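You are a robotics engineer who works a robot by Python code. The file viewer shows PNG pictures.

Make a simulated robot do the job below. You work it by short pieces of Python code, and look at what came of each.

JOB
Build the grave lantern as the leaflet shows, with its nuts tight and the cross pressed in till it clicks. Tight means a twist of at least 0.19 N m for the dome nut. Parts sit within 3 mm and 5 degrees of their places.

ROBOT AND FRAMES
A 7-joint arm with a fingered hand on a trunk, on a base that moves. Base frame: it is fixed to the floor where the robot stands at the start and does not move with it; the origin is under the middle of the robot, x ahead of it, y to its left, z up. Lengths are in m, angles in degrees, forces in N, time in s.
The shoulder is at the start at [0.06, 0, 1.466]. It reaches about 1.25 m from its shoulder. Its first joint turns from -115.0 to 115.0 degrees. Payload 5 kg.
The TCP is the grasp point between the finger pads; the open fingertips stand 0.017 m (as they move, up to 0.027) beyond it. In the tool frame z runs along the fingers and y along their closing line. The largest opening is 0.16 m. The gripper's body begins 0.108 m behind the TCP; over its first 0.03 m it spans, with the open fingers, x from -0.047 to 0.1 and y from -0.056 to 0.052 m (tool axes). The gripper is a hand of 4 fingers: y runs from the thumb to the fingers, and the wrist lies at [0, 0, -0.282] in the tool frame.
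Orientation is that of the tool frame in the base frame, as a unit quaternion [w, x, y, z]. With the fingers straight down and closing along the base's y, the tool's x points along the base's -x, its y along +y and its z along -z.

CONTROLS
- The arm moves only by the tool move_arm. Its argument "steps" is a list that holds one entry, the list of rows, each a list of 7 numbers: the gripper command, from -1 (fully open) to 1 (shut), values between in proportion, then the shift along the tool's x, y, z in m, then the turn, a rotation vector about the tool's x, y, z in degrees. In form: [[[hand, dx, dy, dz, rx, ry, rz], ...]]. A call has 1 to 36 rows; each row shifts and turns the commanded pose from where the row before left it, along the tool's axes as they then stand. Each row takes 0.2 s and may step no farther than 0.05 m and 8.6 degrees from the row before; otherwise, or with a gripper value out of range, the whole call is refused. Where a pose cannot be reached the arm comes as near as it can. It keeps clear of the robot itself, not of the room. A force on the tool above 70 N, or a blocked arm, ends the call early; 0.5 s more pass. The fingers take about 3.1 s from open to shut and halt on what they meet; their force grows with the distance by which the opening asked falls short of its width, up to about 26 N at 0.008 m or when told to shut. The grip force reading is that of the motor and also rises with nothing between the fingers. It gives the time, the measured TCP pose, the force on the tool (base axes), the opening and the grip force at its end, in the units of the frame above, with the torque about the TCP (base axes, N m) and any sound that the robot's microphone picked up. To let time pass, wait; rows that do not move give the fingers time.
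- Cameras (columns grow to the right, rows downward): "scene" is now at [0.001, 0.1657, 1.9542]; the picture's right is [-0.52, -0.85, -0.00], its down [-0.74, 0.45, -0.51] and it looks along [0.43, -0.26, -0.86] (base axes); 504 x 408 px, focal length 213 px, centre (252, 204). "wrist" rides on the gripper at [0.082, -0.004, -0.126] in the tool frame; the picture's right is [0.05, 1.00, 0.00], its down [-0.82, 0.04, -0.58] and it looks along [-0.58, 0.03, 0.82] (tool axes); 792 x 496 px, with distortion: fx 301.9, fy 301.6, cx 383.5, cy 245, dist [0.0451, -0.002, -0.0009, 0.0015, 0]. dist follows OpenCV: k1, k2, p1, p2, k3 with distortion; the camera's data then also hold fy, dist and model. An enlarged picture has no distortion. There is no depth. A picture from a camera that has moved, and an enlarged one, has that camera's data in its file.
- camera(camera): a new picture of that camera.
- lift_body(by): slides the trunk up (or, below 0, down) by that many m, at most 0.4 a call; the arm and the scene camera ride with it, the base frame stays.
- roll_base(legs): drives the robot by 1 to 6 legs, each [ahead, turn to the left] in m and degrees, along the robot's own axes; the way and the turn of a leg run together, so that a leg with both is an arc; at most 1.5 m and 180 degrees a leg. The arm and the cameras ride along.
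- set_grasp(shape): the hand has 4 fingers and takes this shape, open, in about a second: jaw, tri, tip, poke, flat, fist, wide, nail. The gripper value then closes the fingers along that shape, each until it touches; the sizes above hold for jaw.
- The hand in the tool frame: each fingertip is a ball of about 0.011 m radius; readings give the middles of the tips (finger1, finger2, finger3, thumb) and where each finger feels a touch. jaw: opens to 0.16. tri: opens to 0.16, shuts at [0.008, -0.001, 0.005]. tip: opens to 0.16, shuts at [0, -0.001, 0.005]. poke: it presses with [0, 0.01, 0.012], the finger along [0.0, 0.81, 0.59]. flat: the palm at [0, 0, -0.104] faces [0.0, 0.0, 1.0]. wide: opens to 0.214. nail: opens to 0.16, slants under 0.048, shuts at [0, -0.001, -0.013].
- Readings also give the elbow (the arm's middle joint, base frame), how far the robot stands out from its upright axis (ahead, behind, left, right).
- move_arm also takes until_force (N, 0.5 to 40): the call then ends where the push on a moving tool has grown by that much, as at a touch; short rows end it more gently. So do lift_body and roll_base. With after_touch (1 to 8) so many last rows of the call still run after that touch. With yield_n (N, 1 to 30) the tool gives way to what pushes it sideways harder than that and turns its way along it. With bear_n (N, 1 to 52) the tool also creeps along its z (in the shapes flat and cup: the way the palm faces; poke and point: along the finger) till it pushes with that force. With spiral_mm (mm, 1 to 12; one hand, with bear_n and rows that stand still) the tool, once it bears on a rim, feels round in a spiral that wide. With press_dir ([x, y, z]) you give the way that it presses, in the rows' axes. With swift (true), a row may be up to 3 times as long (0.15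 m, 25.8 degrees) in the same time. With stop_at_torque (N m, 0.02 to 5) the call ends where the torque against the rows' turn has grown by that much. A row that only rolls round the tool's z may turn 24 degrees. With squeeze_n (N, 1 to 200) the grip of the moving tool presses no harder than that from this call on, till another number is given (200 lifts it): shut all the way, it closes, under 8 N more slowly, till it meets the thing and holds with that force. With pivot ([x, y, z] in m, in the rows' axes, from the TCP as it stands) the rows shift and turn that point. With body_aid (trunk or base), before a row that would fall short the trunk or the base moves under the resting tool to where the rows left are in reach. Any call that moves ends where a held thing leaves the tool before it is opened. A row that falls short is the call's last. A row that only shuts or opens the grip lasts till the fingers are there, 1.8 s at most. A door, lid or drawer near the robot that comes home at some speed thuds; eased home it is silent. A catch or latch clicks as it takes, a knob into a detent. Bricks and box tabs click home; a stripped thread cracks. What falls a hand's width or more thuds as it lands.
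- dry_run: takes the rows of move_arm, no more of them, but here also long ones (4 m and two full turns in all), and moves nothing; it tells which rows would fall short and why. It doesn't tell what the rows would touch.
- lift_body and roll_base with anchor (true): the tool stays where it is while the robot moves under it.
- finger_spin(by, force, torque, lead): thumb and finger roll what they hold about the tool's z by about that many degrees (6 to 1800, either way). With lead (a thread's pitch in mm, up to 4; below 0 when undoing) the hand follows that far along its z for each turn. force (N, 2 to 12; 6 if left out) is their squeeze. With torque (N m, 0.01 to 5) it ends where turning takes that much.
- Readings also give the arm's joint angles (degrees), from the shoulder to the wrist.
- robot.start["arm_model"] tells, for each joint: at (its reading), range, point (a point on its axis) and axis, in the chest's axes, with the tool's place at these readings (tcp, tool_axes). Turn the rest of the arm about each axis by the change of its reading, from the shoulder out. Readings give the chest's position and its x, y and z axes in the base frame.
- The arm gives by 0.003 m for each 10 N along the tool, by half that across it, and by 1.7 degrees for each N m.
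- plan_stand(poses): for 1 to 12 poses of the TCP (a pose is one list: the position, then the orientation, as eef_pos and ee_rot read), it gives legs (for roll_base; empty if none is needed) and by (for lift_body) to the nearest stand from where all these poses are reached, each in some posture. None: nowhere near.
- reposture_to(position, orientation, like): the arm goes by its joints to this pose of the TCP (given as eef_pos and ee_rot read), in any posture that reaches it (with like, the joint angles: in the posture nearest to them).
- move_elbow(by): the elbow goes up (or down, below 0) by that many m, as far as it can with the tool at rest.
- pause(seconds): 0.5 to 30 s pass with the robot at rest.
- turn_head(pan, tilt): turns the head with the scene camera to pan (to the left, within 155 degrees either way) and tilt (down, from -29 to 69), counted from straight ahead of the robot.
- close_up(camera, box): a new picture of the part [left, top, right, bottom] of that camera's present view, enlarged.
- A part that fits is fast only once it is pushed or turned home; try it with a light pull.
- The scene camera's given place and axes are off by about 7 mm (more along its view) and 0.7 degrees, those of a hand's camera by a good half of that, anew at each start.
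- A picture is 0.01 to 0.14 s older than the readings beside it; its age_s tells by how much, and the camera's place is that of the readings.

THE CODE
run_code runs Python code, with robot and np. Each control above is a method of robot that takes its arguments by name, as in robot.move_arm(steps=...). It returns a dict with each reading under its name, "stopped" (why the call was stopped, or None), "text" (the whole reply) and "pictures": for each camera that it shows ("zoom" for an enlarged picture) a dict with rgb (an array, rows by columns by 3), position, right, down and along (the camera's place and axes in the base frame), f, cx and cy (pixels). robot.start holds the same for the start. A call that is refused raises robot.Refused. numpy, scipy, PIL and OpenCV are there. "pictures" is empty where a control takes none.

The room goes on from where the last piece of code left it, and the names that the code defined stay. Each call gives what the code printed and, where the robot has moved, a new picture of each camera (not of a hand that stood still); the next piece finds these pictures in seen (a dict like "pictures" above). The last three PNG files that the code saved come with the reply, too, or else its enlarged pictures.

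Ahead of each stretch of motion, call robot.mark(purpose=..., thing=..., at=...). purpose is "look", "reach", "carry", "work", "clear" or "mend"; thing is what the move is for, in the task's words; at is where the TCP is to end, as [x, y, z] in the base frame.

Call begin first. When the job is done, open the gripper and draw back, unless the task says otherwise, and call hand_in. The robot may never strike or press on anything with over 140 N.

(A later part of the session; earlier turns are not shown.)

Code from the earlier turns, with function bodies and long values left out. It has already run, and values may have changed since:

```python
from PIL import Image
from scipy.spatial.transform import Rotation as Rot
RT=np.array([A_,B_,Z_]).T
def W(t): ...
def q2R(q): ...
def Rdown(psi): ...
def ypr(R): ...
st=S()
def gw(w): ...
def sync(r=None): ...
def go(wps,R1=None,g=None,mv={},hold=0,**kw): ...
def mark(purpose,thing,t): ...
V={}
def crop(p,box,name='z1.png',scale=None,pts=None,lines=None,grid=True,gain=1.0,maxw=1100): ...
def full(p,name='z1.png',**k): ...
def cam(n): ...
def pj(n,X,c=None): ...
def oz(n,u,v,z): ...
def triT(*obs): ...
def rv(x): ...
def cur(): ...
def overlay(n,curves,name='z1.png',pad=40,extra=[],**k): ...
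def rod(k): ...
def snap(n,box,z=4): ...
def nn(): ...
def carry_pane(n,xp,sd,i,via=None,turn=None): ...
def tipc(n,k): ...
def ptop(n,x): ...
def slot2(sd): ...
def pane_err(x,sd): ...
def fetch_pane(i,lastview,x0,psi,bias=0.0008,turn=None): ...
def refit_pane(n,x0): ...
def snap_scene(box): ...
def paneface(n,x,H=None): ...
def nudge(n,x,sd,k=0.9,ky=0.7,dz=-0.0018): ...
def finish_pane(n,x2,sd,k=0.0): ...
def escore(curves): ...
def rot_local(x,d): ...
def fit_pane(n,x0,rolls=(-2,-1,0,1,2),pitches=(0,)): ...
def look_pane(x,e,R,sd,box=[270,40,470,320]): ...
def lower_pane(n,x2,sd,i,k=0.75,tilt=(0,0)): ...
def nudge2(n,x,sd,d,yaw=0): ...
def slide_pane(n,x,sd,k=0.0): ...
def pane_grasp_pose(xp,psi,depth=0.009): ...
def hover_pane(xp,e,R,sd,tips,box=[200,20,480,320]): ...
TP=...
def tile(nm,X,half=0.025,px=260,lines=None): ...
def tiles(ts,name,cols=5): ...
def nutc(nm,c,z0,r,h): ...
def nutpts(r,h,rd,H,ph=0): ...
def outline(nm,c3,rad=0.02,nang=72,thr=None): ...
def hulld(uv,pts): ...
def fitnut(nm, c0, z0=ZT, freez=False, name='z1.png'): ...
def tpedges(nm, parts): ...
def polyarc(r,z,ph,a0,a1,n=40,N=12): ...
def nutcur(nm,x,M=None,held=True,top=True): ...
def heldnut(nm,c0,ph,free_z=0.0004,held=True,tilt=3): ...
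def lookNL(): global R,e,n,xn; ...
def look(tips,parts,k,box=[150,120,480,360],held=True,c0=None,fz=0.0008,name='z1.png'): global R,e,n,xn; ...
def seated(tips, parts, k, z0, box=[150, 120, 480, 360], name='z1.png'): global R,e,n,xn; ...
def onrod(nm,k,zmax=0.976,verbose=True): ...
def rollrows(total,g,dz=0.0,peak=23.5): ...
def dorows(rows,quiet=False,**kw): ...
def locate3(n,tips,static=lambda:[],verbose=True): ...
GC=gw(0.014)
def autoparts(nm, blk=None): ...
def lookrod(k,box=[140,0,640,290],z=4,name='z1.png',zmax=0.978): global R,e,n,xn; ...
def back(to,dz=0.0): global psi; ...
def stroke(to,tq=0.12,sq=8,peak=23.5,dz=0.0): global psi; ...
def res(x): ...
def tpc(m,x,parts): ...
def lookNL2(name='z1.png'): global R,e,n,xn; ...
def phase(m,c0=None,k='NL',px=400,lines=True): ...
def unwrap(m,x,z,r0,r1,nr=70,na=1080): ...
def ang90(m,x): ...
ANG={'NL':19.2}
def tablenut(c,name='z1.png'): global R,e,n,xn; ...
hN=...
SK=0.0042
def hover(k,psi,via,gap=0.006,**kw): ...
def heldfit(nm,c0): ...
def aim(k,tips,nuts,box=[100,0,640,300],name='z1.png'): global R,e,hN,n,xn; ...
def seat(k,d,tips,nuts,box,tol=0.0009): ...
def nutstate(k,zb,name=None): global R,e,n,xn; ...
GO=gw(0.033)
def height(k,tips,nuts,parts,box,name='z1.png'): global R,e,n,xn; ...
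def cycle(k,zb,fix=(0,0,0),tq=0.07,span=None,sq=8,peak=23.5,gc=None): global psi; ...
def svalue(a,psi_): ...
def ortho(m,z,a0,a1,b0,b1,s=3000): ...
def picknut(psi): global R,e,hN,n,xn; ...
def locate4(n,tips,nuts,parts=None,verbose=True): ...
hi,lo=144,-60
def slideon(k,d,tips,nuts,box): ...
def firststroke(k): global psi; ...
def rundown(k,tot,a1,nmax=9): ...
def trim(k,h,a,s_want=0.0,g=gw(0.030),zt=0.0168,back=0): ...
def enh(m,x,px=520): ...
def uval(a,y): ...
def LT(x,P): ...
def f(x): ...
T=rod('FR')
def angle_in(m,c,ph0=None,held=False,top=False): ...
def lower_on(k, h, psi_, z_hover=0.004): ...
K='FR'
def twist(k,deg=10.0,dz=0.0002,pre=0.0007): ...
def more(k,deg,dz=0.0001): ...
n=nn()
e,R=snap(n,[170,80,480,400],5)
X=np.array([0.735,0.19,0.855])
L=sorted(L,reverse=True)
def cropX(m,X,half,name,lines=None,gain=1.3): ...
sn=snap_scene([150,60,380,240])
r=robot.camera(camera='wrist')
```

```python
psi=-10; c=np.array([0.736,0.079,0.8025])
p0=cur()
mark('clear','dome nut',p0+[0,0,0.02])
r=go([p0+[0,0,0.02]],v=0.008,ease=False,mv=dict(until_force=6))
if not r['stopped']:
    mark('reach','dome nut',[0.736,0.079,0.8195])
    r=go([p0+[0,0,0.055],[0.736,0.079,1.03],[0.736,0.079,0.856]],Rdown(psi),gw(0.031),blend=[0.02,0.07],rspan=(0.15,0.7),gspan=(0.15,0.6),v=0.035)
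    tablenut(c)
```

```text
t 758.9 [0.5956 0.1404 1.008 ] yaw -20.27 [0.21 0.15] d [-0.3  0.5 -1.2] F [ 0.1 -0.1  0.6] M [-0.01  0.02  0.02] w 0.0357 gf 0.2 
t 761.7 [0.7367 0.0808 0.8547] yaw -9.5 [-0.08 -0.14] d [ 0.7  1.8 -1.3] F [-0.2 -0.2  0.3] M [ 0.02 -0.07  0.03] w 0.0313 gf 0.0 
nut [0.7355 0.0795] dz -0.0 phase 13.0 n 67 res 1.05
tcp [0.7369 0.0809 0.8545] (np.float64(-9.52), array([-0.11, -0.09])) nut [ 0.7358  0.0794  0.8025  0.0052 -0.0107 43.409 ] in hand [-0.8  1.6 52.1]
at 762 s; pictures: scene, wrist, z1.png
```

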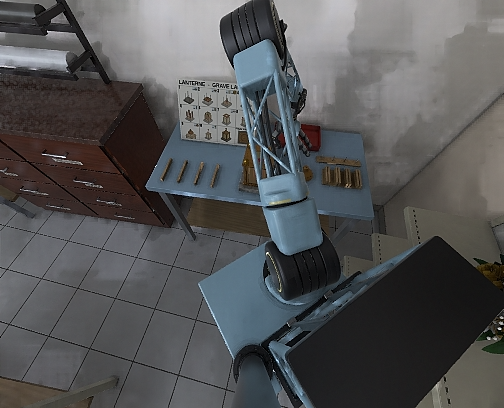

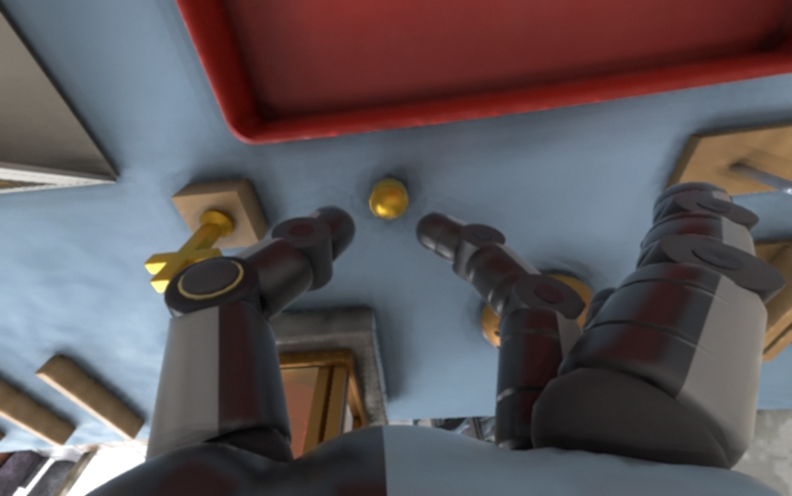

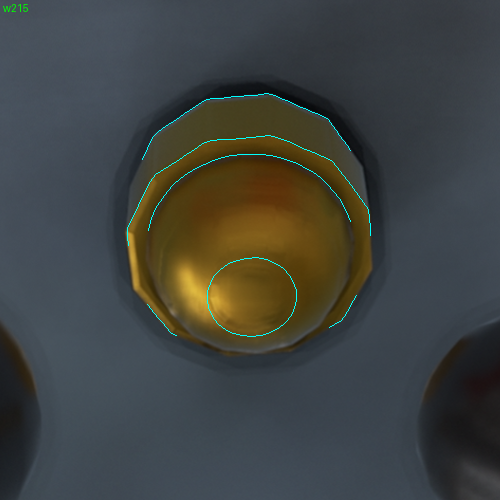

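```python
nNut=n
nC1=nn(); e1,R1_=snap(nC1,[120,160,290,310],6); full(V[nC1],'z1.png',gain=1.3); print(nC1)
def fromcrop(o,s,p): return (o[0]+p[0]/s, o[1]+p[1]/s)
w140=[fromcrop((165,647),1.956,p) for p in [(222,461),(273,419),(350,494),(298,535)]]
w1=[fromcrop((14,660),3.4783,p) for p in [(226,413),(303,440),(305,510),(227,489)]]
w33=[fromcrop((861,240),3.2129,p) for p in [(484,447),(557,449),(528,540),(457,538)]]
X,res=triT(('w140',*np.mean(w140,0)),('w1',*np.mean(w1,0)),('w33',*np.mean(w33,0))); print(X,res)
for nm,P in (('w140',w140),('w1',w1),('w33',w33)):
    print(nm,cam(nm)[0],[np.round(oz(nm,u,v,X[2])[:2],4) for u,v in P])
print(pj(nC1,X))
```

```text
z1.png origin (0, 0) scale 1.0045
w216
[0.7374 0.1876 0.8756] [0.35, 0.16, 0.23]
w140 [0.5666 0.1673 1.1355] [array([0.741 , 0.1827]), array([0.7338, 0.1827]), array([0.7339, 0.1919]), array([0.7412, 0.1918])]
w1 [ 0.5069 -0.141   1.2809] [array([0.7411, 0.1828]), array([0.7336, 0.1832]), array([0.7335, 0.1924]), array([0.7413, 0.1928])]
w33 [0.5088 0.327  1.2446] [array([0.7334, 0.1926]), array([0.7409, 0.1926]), array([0.7414, 0.183 ]), array([0.7339, 0.183 ])]
[[267.3265 746.2152]]
at 762 s; pictures: z1.png
```

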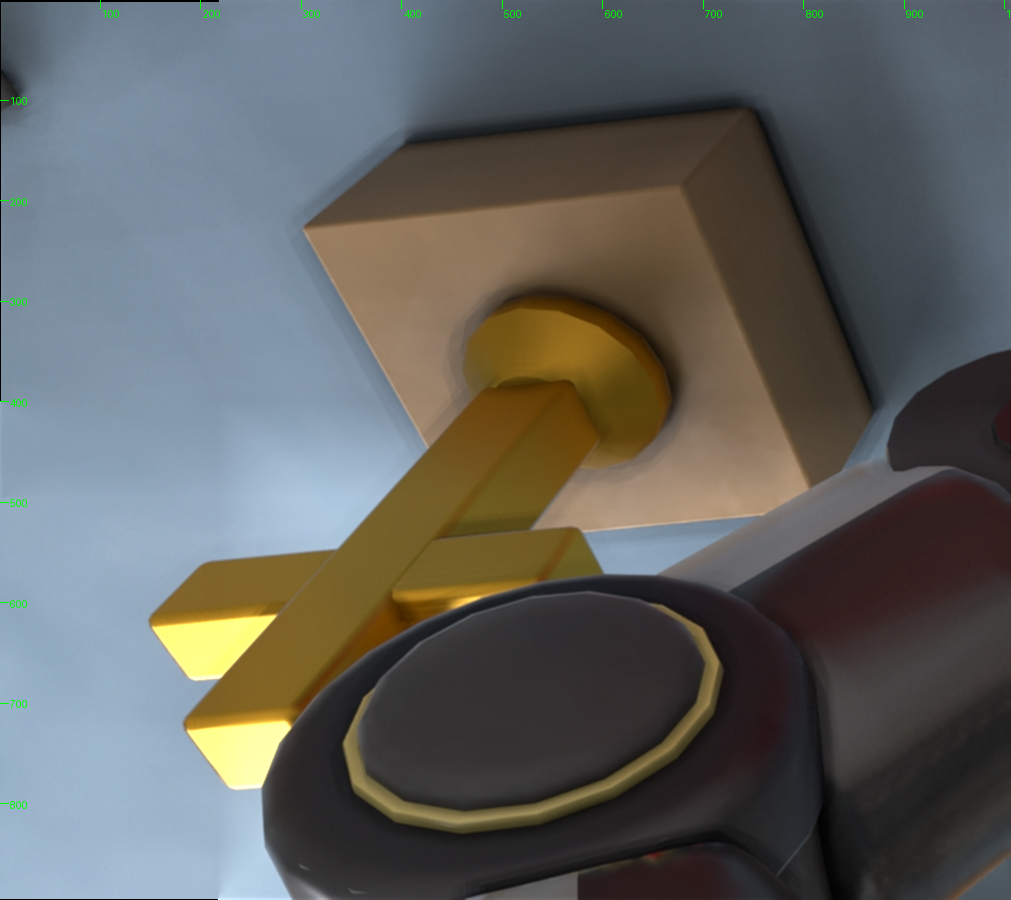

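```python
CROSS=np.array([0.7374,0.1876,0.8756])
n=nNut
ok=picknut(psi); print(ok, np.round(hN*1000,1))
```

```text
t 762.7 [0.7352 0.0792 0.8241] yaw -9.91 [-0.22 -0.06] d [-0.5  0.1 -1.2] F [-0.6 -0.1 -0.3] M [-0.01  0.   -0.02] w 0.0313 gf 0.2 
t 764.1 [0.7358 0.0776 0.8194] yaw -9.81 [-0.22 -0.06] d [ 0.  -1.5  0.1] F [-1.  -0.1  1.4] M [-0.02 -0.01  0.01] w 0.0314 gf 0.1 STOP stopped in row 3: the force on the tool changed by as much as was aske
in hand [ 0.9 -0.6 16.6]
t 765.1 [0.7359 0.0778 0.8194] yaw -9.81 [-0.22 -0.06] d [0.1 0.2 0. ] F [1.2 1.4 0.2] M [ 0.02 -0.01 -0.03] w 0.0211 gf 7.6 
[[0.0303, 0.1239, -0.0145], [0.0001, 0.0209, 0.0059], [-0.03, 0.1229, -0.0135], [-0.0002, -0.0221, 0.004]]
w218 phase 15.1 in hand [ 0.9 -0.6 16.8] [(np.float32(9.1), 1), (np.float32(13.7), 15), (np.float32(13.7), 15), (np.float32(13.7), 15), (np.float32(13.7), 15), (np.float32(13.7), 15)]
True [ 0.9 -0.6 16.8]
at 765 s; pictures: scene, wrist, z1.png
```

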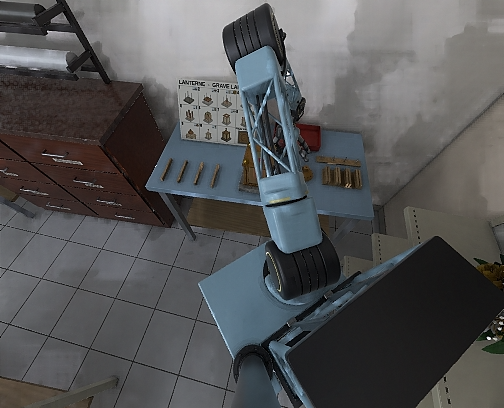

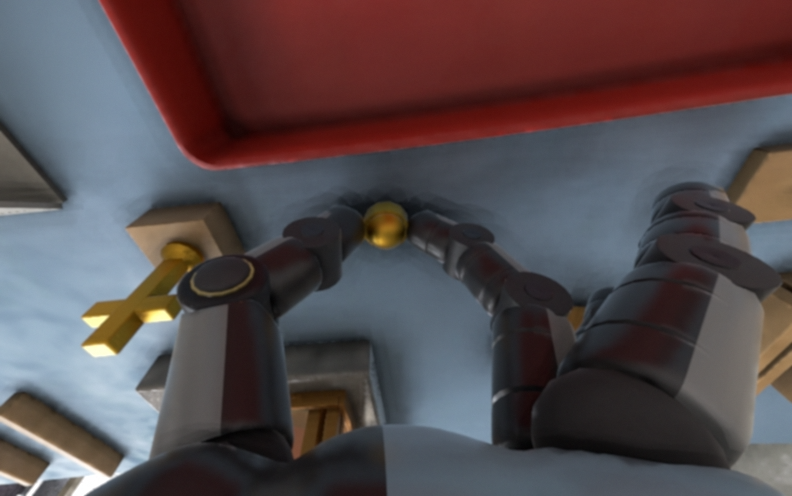

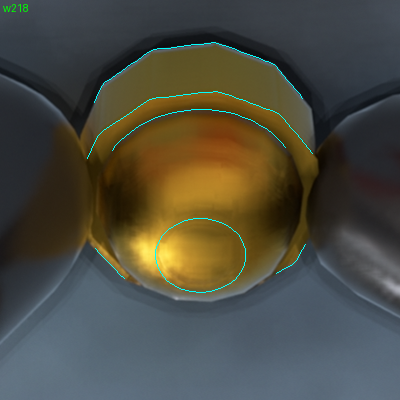

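```python
nHeld=n
nC2=nn(); e1,R1_=snap(nC2,[70,190,250,365],6); full(V[nC2],'z1.png',gain=1.3); print(nC2)
print(K,T,hi,lo,psi,rod('NR'),rod('NL'),rod('FR'),rod('FL'))
print(st.last['joint angles'], st.last["joints allow a turn about the tool's z of"])
print(robot.start['arm_model'])
```

```text
z1.png origin (0, 0) scale 0.8662
w219
FR [0.5961 0.141  0.9805] 144 -60 -10 [0.4962 0.1439 0.9805] [0.4991 0.2438 0.9805] [0.5961 0.141  0.9805] [0.599  0.2409 0.9805]
[14.3, 53.8, -31.9, 98.2, 41.1, 40.4, 72.2] [120.0, -320.0]
{'at': [94.75, 38.46, -5.94, 139.37, 57.93, 4.36, 112.73], 'range': [[-112.0, 112.0], [-18.0, 155.0], [-147.0, 147.0], [2.0, 147.0], [-164.0, 164.0], [-115.0, 115.0], [-172.0, 172.0]], 'point': [[0.06, 0.0002, -0.0999], [0.06, 0.0002, 0.0001], [0.0523, -0.0926, 0.1173], [0.0271, -0.3423, 0.3643], [0.0098, -0.3893, 0.219], [-0.0122, -0.3986, -0.0934], [-0.0122, -0.3986, -0.1634]], 'axis': [[0.0, -0.0001, -1.0], [0.9966, -0.0828, 0.0], [-0.0515, -0.6198, 0.7831], [0.9845, -0.1632, -0.0644], [-0.0701, -0.0296, -0.9971], [0.3865, -0.9223, 0.0002], [0.0001, -0.0002, -1.0]], 'slides': [False, False, False, False, False, False, False], 'tcp': [-0.0122, -0.3986, -0.3752], 'tool_axes': [[-1.0, -0.0001, -0.0001], [-0.0001, 1.0, -0.0002], [0.0001, -0.0002, -1.0]]}
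at 765 s; pictures: z1.png
```

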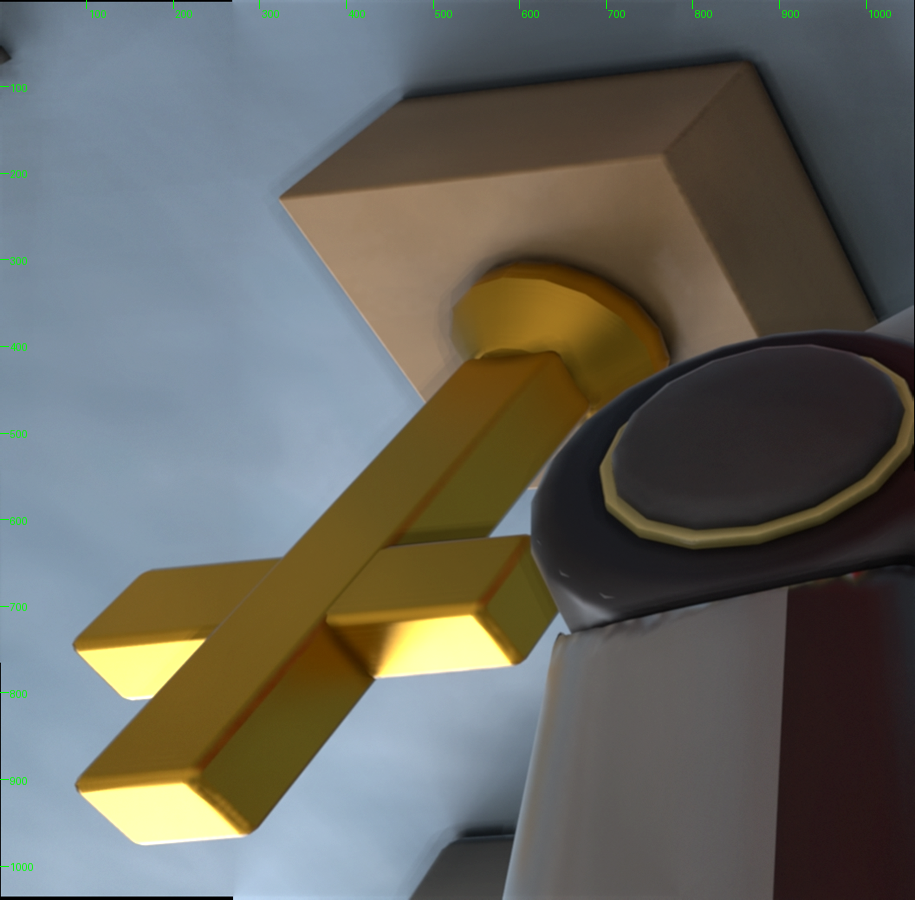

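```python
n=nHeld
def dryposes(P):
    rows=[]; p,R_=st.p.copy(),st.R.copy()
    for q,Rq in P:
        rows.append([1.0]+[float(v) for v in R_.T@(W(q)-p)]+[float(v) for v in np.degrees(Rot.from_matrix(R_.T@Rq).as_rotvec())]); p,R_=W(q),Rq
    return robot.dry_run(steps=[rows])
T_=rod('NR'); q=np.r_[T_[:2],0.99]
P=[(np.array([0.736,0.079,1.04]),Rdown(10)),(q+[0,0,0.04],Rdown(54)),(q,Rdown(54))]+[(q,Rdown(y)) for y in (20,-20,-60,-80,-90,-100,-110,-120,-130,-140,-150)]
r_=dryposes(P); print(r_['text'])
```

```text
would fall short: row 14 (row 14: joint 6, 7 at its end (1 is at the shoulder); short by 0.002 m and 7.0 degrees; another posture of the arm reaches the last pose; with body_aid the robot looks for a place from which the rows are in reach)
fingertips at the last pose, as now bent (base frame): [[0.464, -0.083, 1.003], [0.475, -0.189, 0.983], [0.523, -0.095, 1.003], [0.467, -0.233, 0.985]]
at 765 s; pictures: scene, wrist
```

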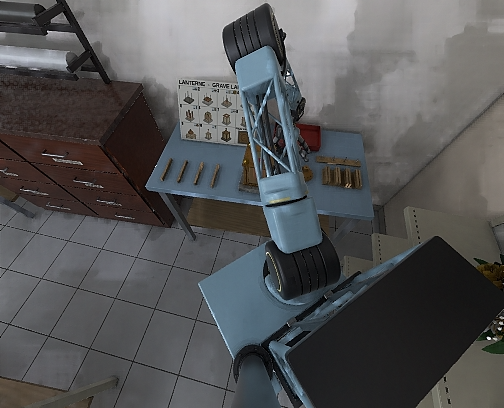

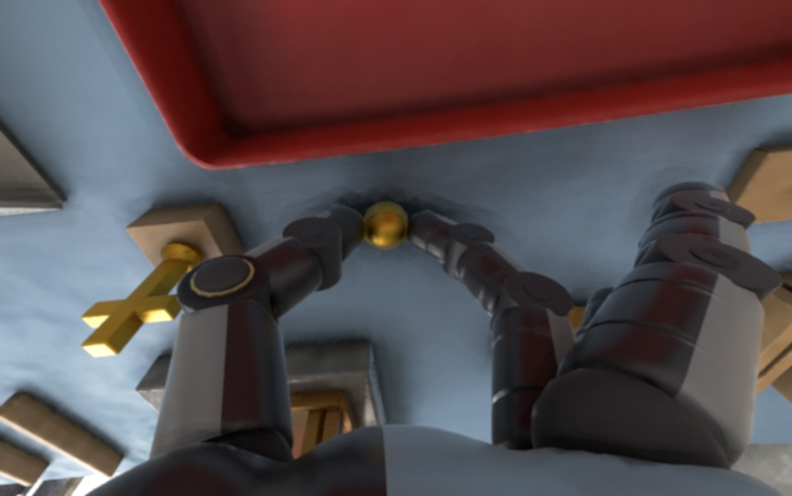

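```python
K='NR'; T=rod(K); hi,lo=54,-105; psi=hi
r=hover(K,psi,[[0.732,0.075,1.048],[0.53,0.13,1.048]],blend=[0.07,0.03,0.008],rspan=(0.25,0.85),v=0.035)
d=aim(K,[],['NL','FR'],[100,0,640,300])
```

```text
t 770.1 [0.4955 0.1432 1.0075] yaw 54.18 [0.32 0.17] d [-0.7  0.3  0.1] F [ 0.4 -0.6  0.1] M [-0.02 -0.01 -0.01] w 0.02 gf 8.6 
plate [ 0.5474  0.1928 -1.9648] view [ 1.08  0.    0.08  0.08  0.11 -0.1 ]
w220 phase 21.4 in hand [ 0.8 -1.  16.6] [(np.float32(10.7), 21), (np.float32(8.3), 2), (np.float32(10.7), 21), (np.float32(10.7), 21), (np.float32(10.7), 21), (np.float32(10.7), 21)]
tcp [0.497  0.1436 1.0075] (np.float64(54.01), array([0.12, 0.26])) in hand [ 0.8 -1.  16.6] tilt [-0.3 -0.8] base to rod tip mm [-0.6 -1.  -6.2]
z1.png origin (764, 0) scale 0.679
at 770 s; pictures: scene, wrist, z1.png
```

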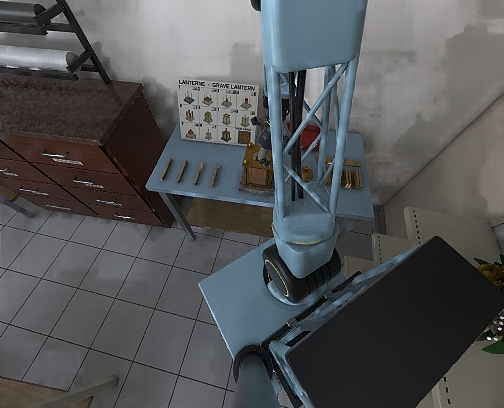

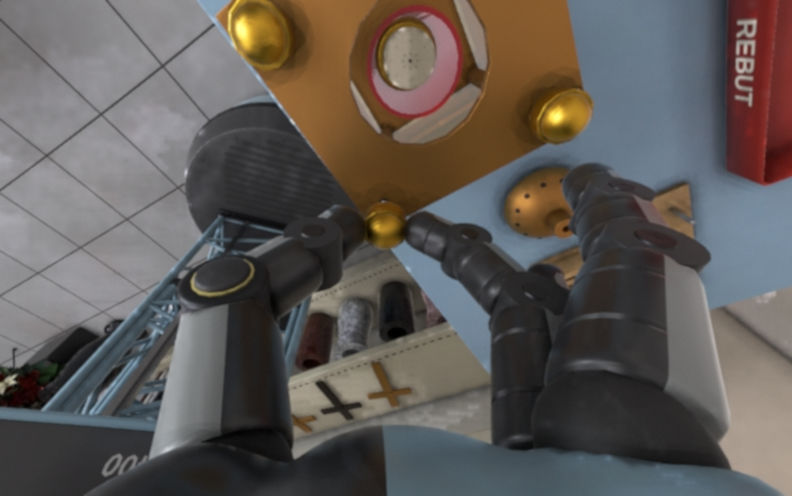

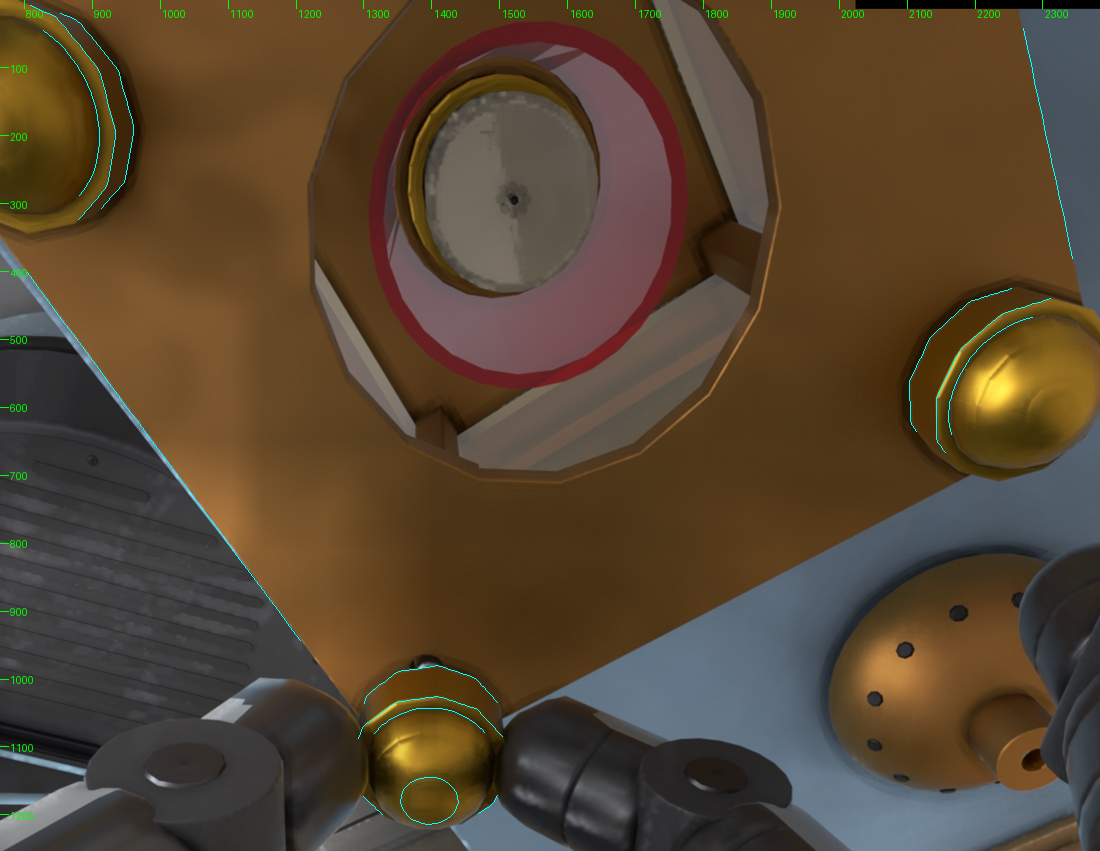

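```python
nHole=n
d=slideon(K,d,[],['NL','FR'],[100,0,640,300])
print(st.last['fingertips'])
a,h=nutstate(K,0.0087,'z1.png')
```

```text
t 772.3 [0.4944 0.1413 0.9985] yaw 54.07 [0.16 0.17] d [-2.2 -1.6  7.2] F [ 0.2 -0.2  2.5] M [ 0.01 -0.02  0.01] w 0.0181 gf 5.0 STOP stopped in row 8: the force on the tool changed by as much as was aske
plate [ 0.5474  0.1928 -1.928 ] view [ 0.65  0.33  0.35  0.01  0.02 -0.03]
w221 phase 12.9 in hand [ 1.8  0.2 16.6] [(np.float32(4.8), 0), (np.float32(5.3), 7), (np.float32(5.3), 13), (np.float32(5.3), 13), (np.float32(5.1), 18), (np.float32(4.9), 25)]
tcp [0.4962 0.1421 0.9988] (np.float64(53.99), array([0.18, 0.24])) in hand [ 1.7  0.3 16.6] tilt [-0.6  0.8] base to rod tip mm [-1.2  0.6  2.5]
z2.png origin (728, 0) scale 0.6444
[[0.0301, 0.1034, -0.0002], [-0.0002, 0.0162, 0.0049], [-0.0296, 0.1041, 0.0001], [-0.0002, -0.0198, 0.0039]]
   angle 28.7 (amp 0.058 err 0.1) in hand [ 2.1 -1.2 20.8] prism over plate 9.7
at 772 s; pictures: scene, wrist, z2.png, z1.png
```

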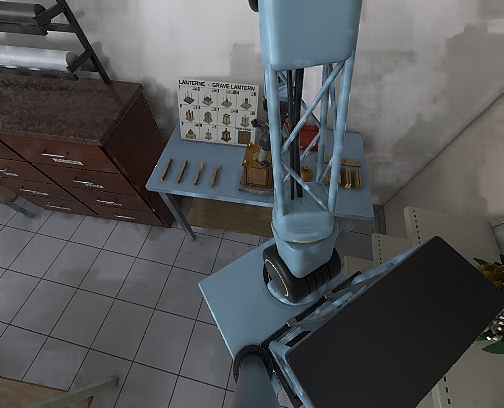

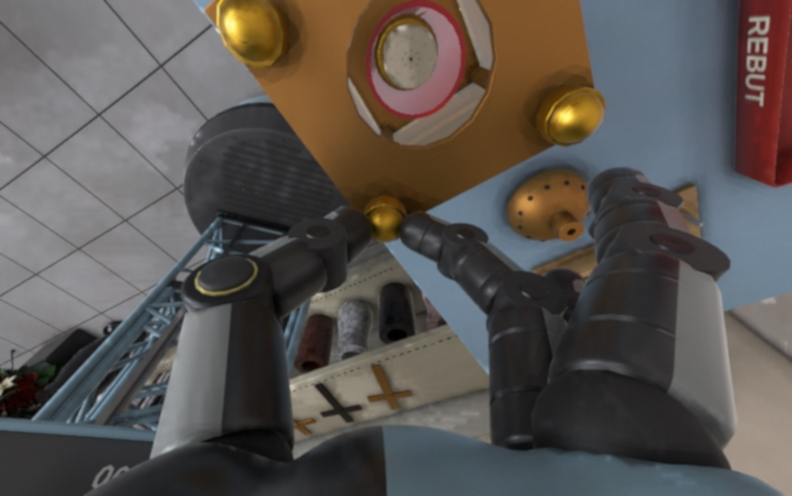

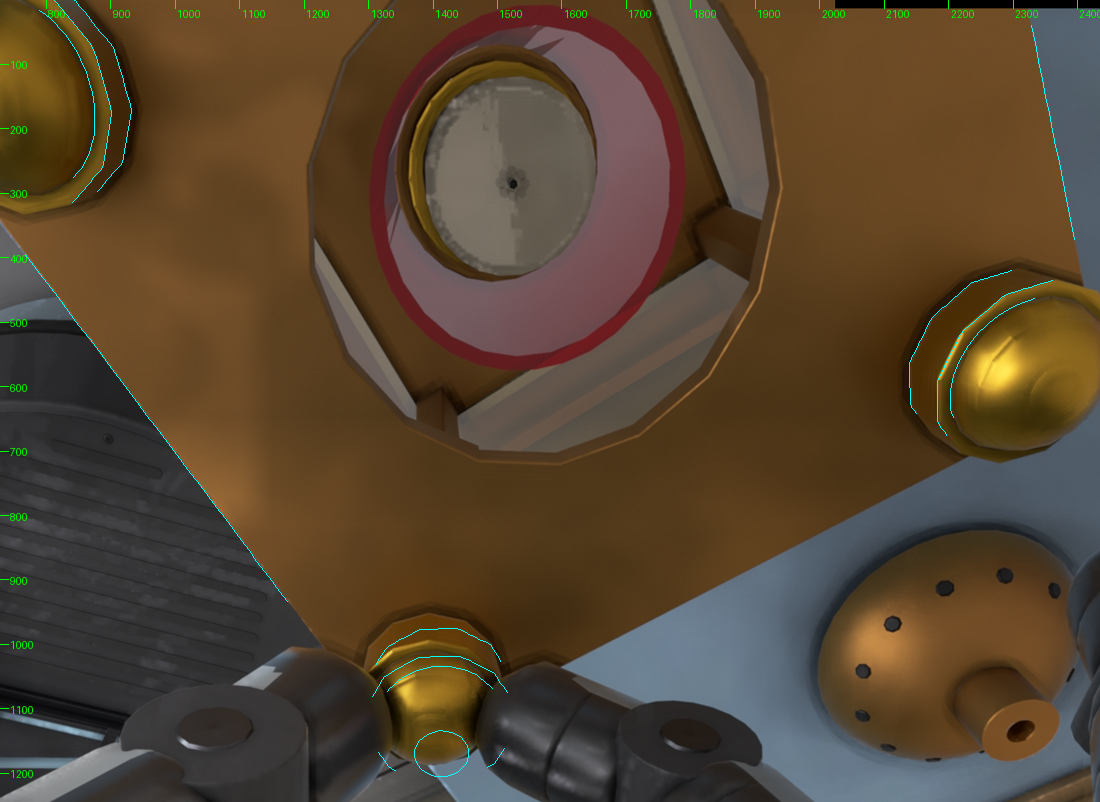

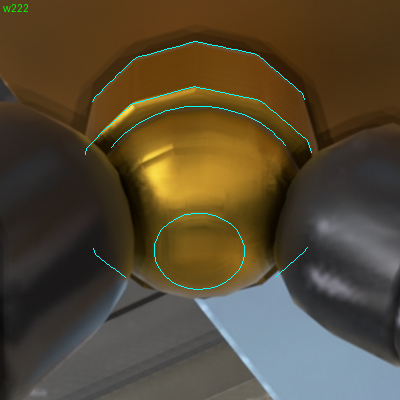

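```python
mark('work','dome nut',np.r_[T[:2],TP[2]+0.0235])
dz=cur()[2]-(TP[2]+0.0238)
r=dorows([[gw(0.031),0,0,0,0,0,0]]+[[gw(0.031),0.0012/4,-0.0003/4,dz/4,0,0,0]]*4)
a,h=nutstate(K,0.0087,'z1.png'); print(cur(), (e[2]-TP[2])*1000)
```

```text
t 774.4 [0.495  0.1429 0.9903] yaw 54.07 [0.16 0.17] d [ 0.1  0.4 -1.4] F [ 0.1 -0.3  0.9] M [-0.   -0.01  0.01] w 0.0308 gf 0.0 
   angle 28.5 (amp 0.064 err 0.5) in hand [ 1.  -0.1 14.9] prism over plate 8.3
[0.4949 0.1425 0.9917] 23.229316656705244
at 774 s; pictures: scene, wrist, z1.png
```

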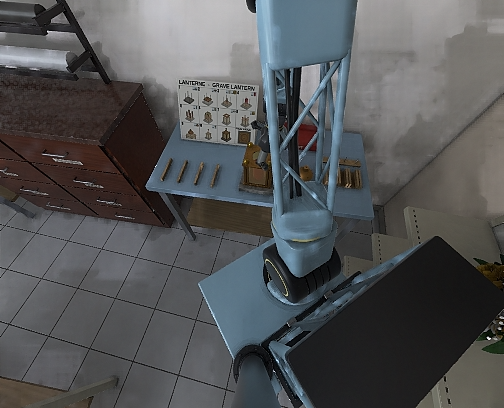

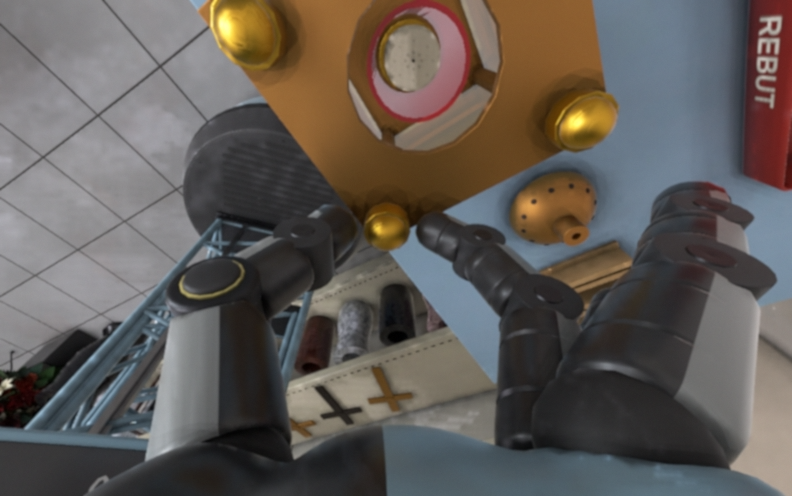

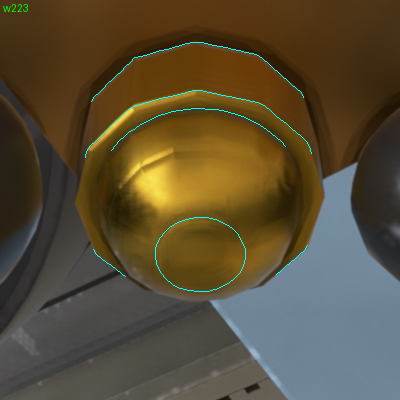

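```python
def firststroke(k):
    global psi
    a0,h=nutstate(k,0.0087)
    rows=rollrows(hi-lo,GC)
    r=dorows(rows,bear_n=2,stop_at_torque=0.1); sync(r); psi=lo
    a1,h=nutstate(k,0.0082,'z1.png'); net=(a0-a1-115)%90+115; print('net',net,'tcp over plate',(e[2]-TP[2])*1000); return r,a1,net
r=dorows([[GC,0,0,0,0,0,0]],squeeze_n=8); print(r['fingertips'])
if r['gripper_force']>5:
    r,a1,net=firststroke(K); print(r['joint angles'])
```

```text
t 775.8 [0.4954 0.1426 0.99  ] yaw 54.07 [0.16 0.17] d [ 0.5  0.1 -1.7] F [-0.2 -0.4  0.2] M [-0.06  0.01  0.  ] w 0.0197 gf 8.2 
[[0.0298, 0.1091, -0.0025], [0.0005, 0.0196, 0.0062], [-0.0301, 0.1116, -0.0049], [-0.0007, -0.0222, 0.0032]]
   angle 28.6 (amp 0.063 err 0.5) in hand [ 1.  -0.7 14.5] prism over plate 8.3
t 779.0 [0.4955 0.1434 0.9879] yaw -105.3 [0.31 0.48] d [ 0.6  0.9 -3.8] F [-1.   2.1  1.1] M [0.02 0.01 0.  ] w 0.0192 gf 7.9 
   angle 52.1 (amp 0.073 err 0.3) in hand [ 0.5 -0.7 14.1] prism over plate 6.7
net 156.5 tcp over plate 20.764437932232592
[-28.0, 31.0, -66.1, 131.9, 44.1, 43.3, 166.0]
at 779 s; pictures: scene, wrist, z1.png
```

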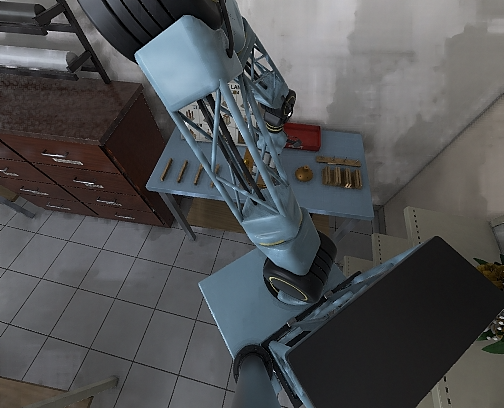

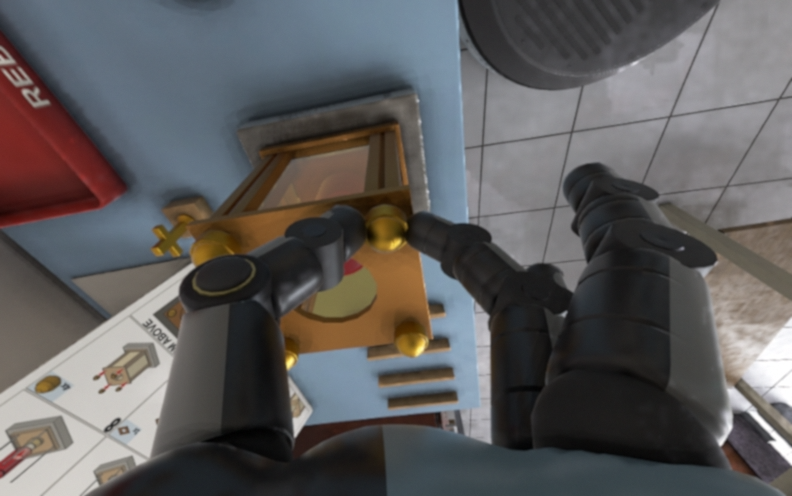

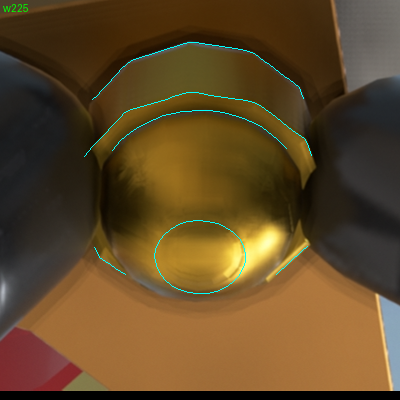

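```python
n=nn(); e0,R0_=snap(n,[180,170,460,380],5); print('reading',e0)
(e,R),C=locate4(n,[],['NL'],parts=[(1,2,0.15,0.8),(2,3,0.3,0.85),(3,0,0.2,0.55)])
print('located',e,(e[2]-TP[2])*1000)
x,t=phase(n,c0=np.r_[rod('NR')[:2],TP[2]+0.008]); print(x[:3]-np.r_[rod('NR')[:2],TP[2]])
overlay(n,C+nutcur(n,x),'z1.png')
```

```text
reading [0.4952 0.1433 0.9887]
plate [ 0.5477  0.1929 -2.0601] view [-0.15  1.31  0.84  0.   -0.01 -0.2 ]
located [0.4951 0.1446 0.9895] 21.607127154481766
w226 phase 21.8 in hand [ 0.3 -0.7 14.5] [(np.float32(12.0), 22), (np.float32(8.5), 5), (np.float32(12.0), 22), (np.float32(12.0), 22), (np.float32(12.0), 22), (np.float32(12.0), 22)]
[-0.0004  0.0003  0.0071]
z1.png origin (144, 94) scale 0.9675
at 779 s; pictures: z1.png
```

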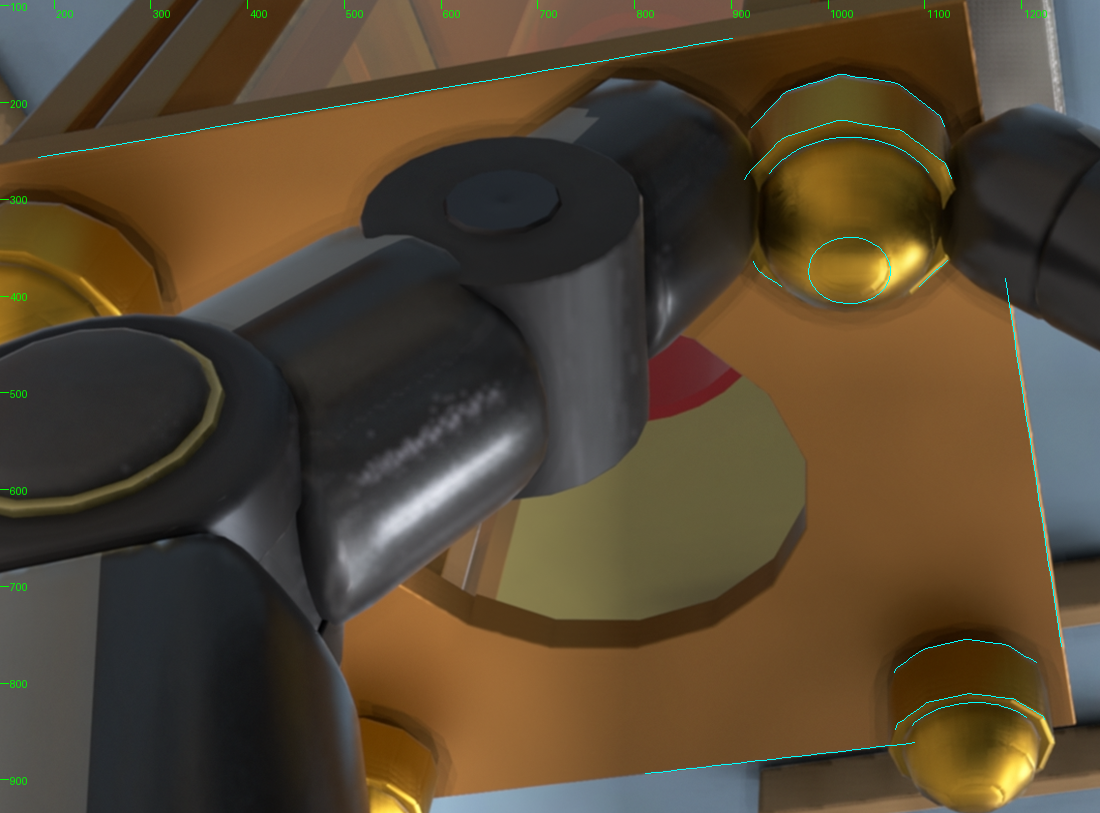

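```python
def cycle(k,zb,fix=(0,0,0),tq=0.07,span=None,sq=8,peak=23.5,gc=None):
    global psi,Hhi
    gc=GC if gc is None else gc
    rows=rollrows(psi-hi,GO); Rc=st.R.copy(); m=len(rows); f=np.array(fix,float)/m
    for row in rows:
        row[1:4]=[float(v) for v in Rc.T@(RT@f)]; Rc=Rc@rv(row[4:7])
    r=dorows([[GO,0,0,0,0,0,0]]+rows+[[gc,0,0,0,0,0,0]],squeeze_n=sq); psi=hi
    a0,h0=nutstate(k,zb); R0=R.copy(); Hhi=e[2]-TP[2]
    to=lo if span is None else hi-span
    r=dorows(rollrows(psi-to,gc,peak=peak),stop_at_torque=tq)
    if r['stopped']: y=ypr(q2R(r['ee_rot']))[0]; psi=to+((y-to+10)%360)-10; print(r['stopped'])
    else: psi=to
    a1,h1=nutstate(k,zb-0.0004,'z1.png'); print('   hand turned',round(hi-psi,1),'nut lag',round((hi-psi-(a0-a1)+45)%90-45,1),r['joint angles'])
    off=(R0@h0+R@h1)/2; print('   mean offset',np.round(off[:2]*1000,1),'tcp over plate',round(Hhi*1000,1),round((e[2]-TP[2])*1000,1))
    return r,off,a1
def rundown(k,tot,a1,nmax=9,off=np.zeros(3),first_dz=None,z0=0.0082,latefrom=900):
    for i in range(nmax):
        prev=a1; zb=z0-tot/360e3; late=tot>latefrom
        want=0.0217 if tot>800 else 0.0223
        if i==0 and first_dz is not None: dz=first_dz
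        else: dz=float(np.clip(0.5*(want-Hhi),-.0005,.0008)); dz*=abs(dz)>0.00025
        fix=np.r_[off[:2]*0.6*(np.hypot(*off[:2])>0.0008),dz]
        r,off,a1=cycle(k,max(zb,SK),fix=fix,sq=10,peak=16 if late else 23.5,gc=1.0,tq=0.06 if late else 0.08)
        if r['stopped']: print('STOPPED at total',tot,'+',(prev-a1)%90); break
        net=(prev-a1-105)%90+105; tot+=net; print('net',round(net,1),'total',round(tot))
        if not 128<net<175 or tot>1650: break
    return r,tot,a1,off
r,tot,a1,off=rundown(K,156.5,52.1,nmax=2,first_dz=0.0012)
```

```text
t 783.6 [0.4944 0.1425 0.9891] yaw 53.84 [0.48 0.18] d [-1.1 -0.9  0. ] F [-0.4  0.2  0.2] M [-0.02 -0.02  0.01] w 0.0205 gf 10.0 
   angle 52.3 (amp 0.066 err 0.2) in hand [ 1.2 -0.6 13.5] prism over plate 7.5
t 785.9 [0.4941 0.1426 0.9889] yaw -105.52 [0.34 0.32] d [-1.3 -0.9 -0.2] F [-0.9  2.3 -0.2] M [ 0.03 -0.02 -0.01] w 0.0193 gf 9.6 
   angle 0.8 (amp 0.067 err 0.1) in hand [-0.2 -1.  14. ] prism over plate 6.9
   hand turned 159 nut lag 17.5 [-30.3, 34.1, -69.7, 132.1, 48.0, 45.5, 162.6]
   mean offset [0.7 0.7] tcp over plate 21.0 20.9
net 141.3 total 298
t 790.5 [0.496  0.1433 0.9897] yaw 54.07 [0.23 0.25] d [ 0.  -0.5 -0.1] F [-0.3 -0.1 -1.1] M [-0.   -0.03  0.08] w 0.0222 gf 9.4 
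   angle 89.6 (amp 0.059 err 0.1) in hand [-0.3 -1.3 14.9] prism over plate 7.1
t 792.6 [0.4956 0.1426 0.991 ] yaw -105.41 [0.34 0.32] d [-0.3 -1.2  1.2] F [-3.6 -2.   0.5] M [-0.04  0.06  0.02] w 0.0211 gf 10.4 
   angle 16.4 (amp 0.069 err 0.2) in hand [ 0.6 -0.2 16.5] prism over plate 6.5
   hand turned 159 nut lag -4.2 [-31.3, 35.3, -71.3, 131.8, 48.9, 46.8, 161.7]
   mean offset [-0.5  0. ] tcp over plate 21.9 23.0
net 164.4 total 462
at 793 s; pictures: scene, wrist, z1.png
```

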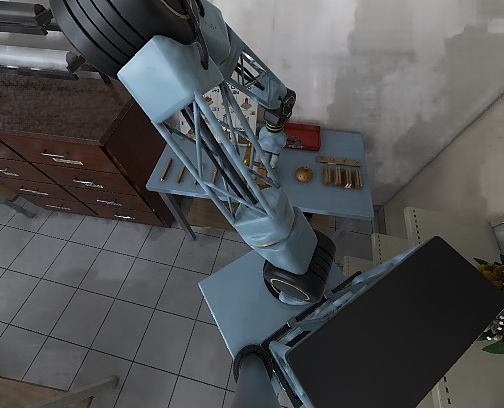

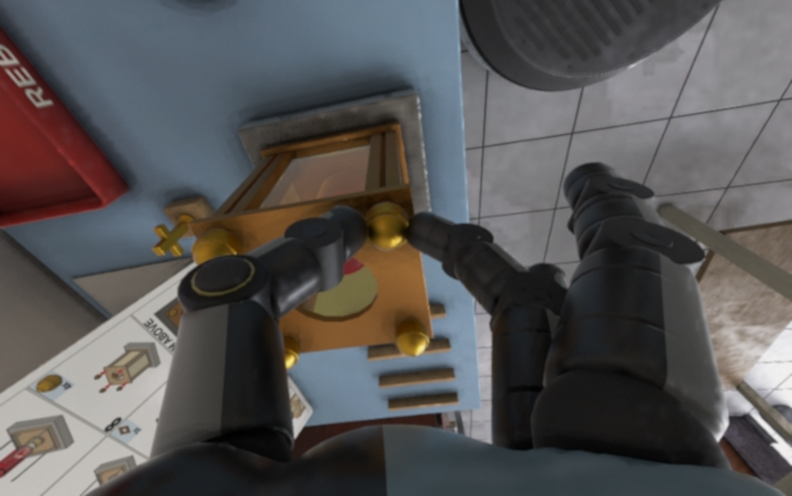

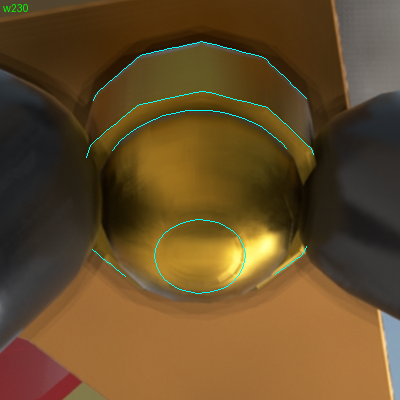

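```python
r,tot,a1,off=rundown(K,tot,a1,nmax=4,off=off,first_dz=0.0,latefrom=1000)
```

```text
t 797.7 [0.4956 0.1428 0.9897] yaw 54.07 [0.07 0.25] d [-0.3 -1.1 -0.1] F [ 0.3 -0.3  0.2] M [-0.03  0.01 -0.03] w 0.0222 gf 9.9 
   angle 16.2 (amp 0.068 err 0.0) in hand [-0.3 -1.3 15.3] prism over plate 6.6
t 799.9 [0.4945 0.1439 0.9904] yaw -105.52 [0.12 0.19] d [-1.4  0.1  0.6] F [-0.7 -0.9  0.7] M [-0.01  0.01  0.03] w 0.021 gf 9.7 
   angle 50.2 (amp 0.073 err 0.4) in hand [ 1.1 -0.7 16.3] prism over plate 5.8
   hand turned 159 nut lag 13.0 [-31.0, 34.9, -70.7, 131.8, 48.4, 46.6, 162.4]
   mean offset [-0.4 -0.3] tcp over plate 21.9 22.1
net 146.2 total 608
t 804.8 [0.4962 0.1413 0.9903] yaw 53.95 [0.24 0.09] d [ 0.3 -2.5  0.5] F [-0.7 -0.4  0.2] M [-0.02 -0.02  0.03] w 0.021 gf 10.1 
   angle 50.2 (amp 0.065 err 0.4) in hand [ 1.  -1.8 15.3] prism over plate 6.5
t 807.0 [0.4949 0.1433 0.9909] yaw -105.05 [0.38 0.17] d [-1.  -0.5  1.1] F [-1.5  0.5 -0.7] M [0.04 0.02 0.06] w 0.0202 gf 9.5 
   angle 71.2 (amp 0.069 err 0.4) in hand [ 0.7 -0.7 16.8] prism over plate 5.7
   hand turned 159 nut lag 0.0 [-31.2, 34.8, -70.8, 131.9, 48.3, 46.4, 162.0]
   mean offset [-0.1  0.5] tcp over plate 21.8 22.5
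net 159.0 total 767
t 811.7 [0.4964 0.1445 0.9891] yaw 54.07 [0.4 0.1] d [ 0.5  0.7 -0.9] F [ 0.1 -0.2  0.3] M [ 0.03  0.01 -0.02] w 0.0194 gf 9.9 
   angle 70.8 (amp 0.062 err 0.3) in hand [-0.4 -1.2 15.7] prism over plate 6.0
t 813.8 [0.4953 0.1432 0.9893] yaw -105.3 [0.32 0.07] d [-0.6 -0.7 -0.7] F [-2.  -2.5  1.1] M [-0.01  0.02  0.05] w 0.0188 gf 10.1 
   angle 5.5 (amp 0.069 err 0.2) in hand [ 0.2  0.1 16.8] prism over plate 5.2
   hand turned 159 nut lag 3.7 [-30.8, 34.8, -70.5, 131.8, 48.3, 46.3, 162.3]
   mean offset [-0.6  0.1] tcp over plate 21.7 22.0
net 155.7 total 923
t 818.2 [0.4958 0.1441 0.9919] yaw 54.07 [0.32 0.17] d [-0.2  0.2  1.9] F [ 0.1  0.5 -0.1] M [-0.02  0.01  0.02] w 0.0211 gf 10.5 
   angle 5.4 (amp 0.066 err 0.1) in hand [-0.4 -1.  17.4] prism over plate 5.7
t 820.3 [0.4941 0.1432 0.9904] yaw -105.16 [0.41 0.01] d [-1.8 -0.6  0.4] F [-3.3 -3.4  0.5] M [-0.05  0.05  0.02] w 0.0197 gf 9.4 
   angle 25.4 (amp 0.067 err 0.3) in hand [ 0.6 -0.2 17.8] prism over plate 4.7
   hand turned 159 nut lag -1.0 [-31.1, 34.8, -70.8, 131.9, 48.4, 46.2, 162.1]
   mean offset [-0.4 -0.1] tcp over plate 23.2 22.6
net 160.1 total 1083
at 820 s; pictures: scene, wrist, z1.png
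```

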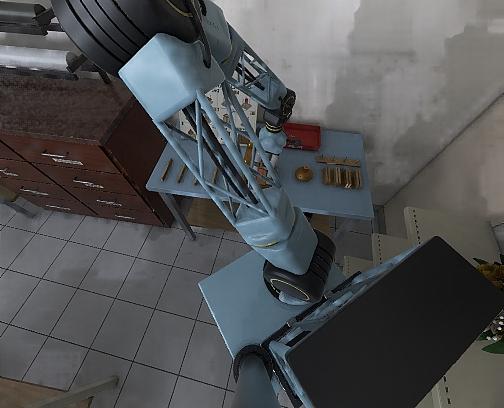

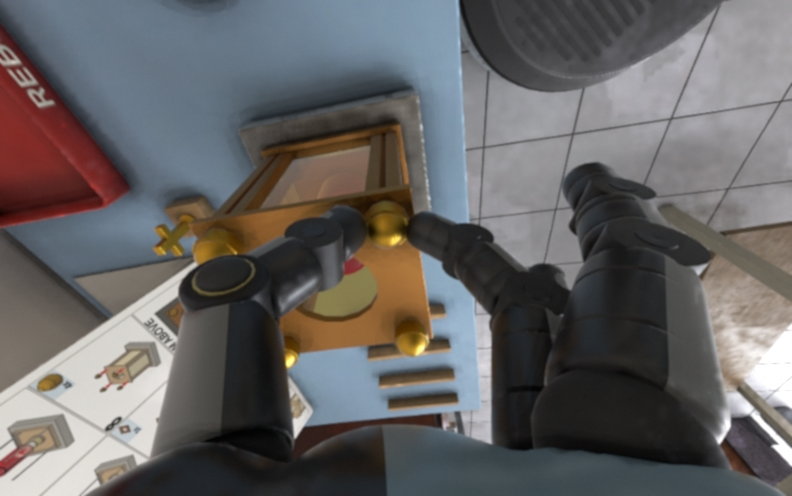

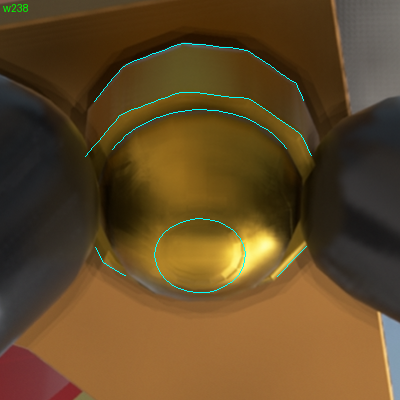

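```python
r,tot,a1,off=rundown(K,tot,a1,nmax=2,off=np.array([-0.0009,-0.0004,0]),first_dz=-0.0004,latefrom=1000)
```

```text
t 825.8 [0.4948 0.1425 0.9898] yaw 53.95 [0.16 0.17] d [-0.5 -1.1  0.2] F [ 1.2 -0.9  0. ] M [0.02 0.02 0.01] w 0.0207 gf 10.4 
   angle 24.9 (amp 0.060 err 0.1) in hand [ 1.  -0.8 16.7] prism over plate 4.8
t 828.4 [0.4956 0.1426 0.9899] yaw -105.3 [0.22 0.13] d [ 0.2 -1.   0.3] F [-1.8  2.   0.1] M [-0.01  0.   -0.03] w 0.0194 gf 10.1 
   angle 50.3 (amp 0.070 err 0.3) in hand [ 0.3 -0.7 18.2] prism over plate 3.7
   hand turned 159 nut lag 4.4 [-30.6, 34.5, -70.2, 131.8, 48.0, 46.1, 162.4]
   mean offset [0.3 0.5] tcp over plate 21.5 21.9
net 155.1 total 1238
t 833.0 [0.4941 0.1436 0.99  ] yaw 54.07 [0.4 0.1] d [-1.3 -0.   0.4] F [-0.1  0.1  0.1] M [-0.01 -0.02  0.07] w 0.0211 gf 9.7 
   angle 50.1 (amp 0.059 err 0.2) in hand [ 0.5 -1.  17.8] prism over plate 4.5
t 835.7 [0.4938 0.1428 0.9916] yaw -105.27 [0.47 0.11] d [-1.6 -0.8  2. ] F [-1.   2.3  1. ] M [0.02 0.01 0.01] w 0.0204 gf 9.9 
   angle 69.9 (amp 0.066 err 0.2) in hand [ 0.3 -1.  18.4] prism over plate 4.3
   hand turned 159 nut lag -1.2 [-30.9, 34.3, -70.4, 132.0, 48.1, 45.8, 162.4]
   mean offset [0.3 0.3] tcp over plate 22.3 22.7
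net 160.4 total 1399
at 836 s; pictures: scene, wrist, z1.png
```

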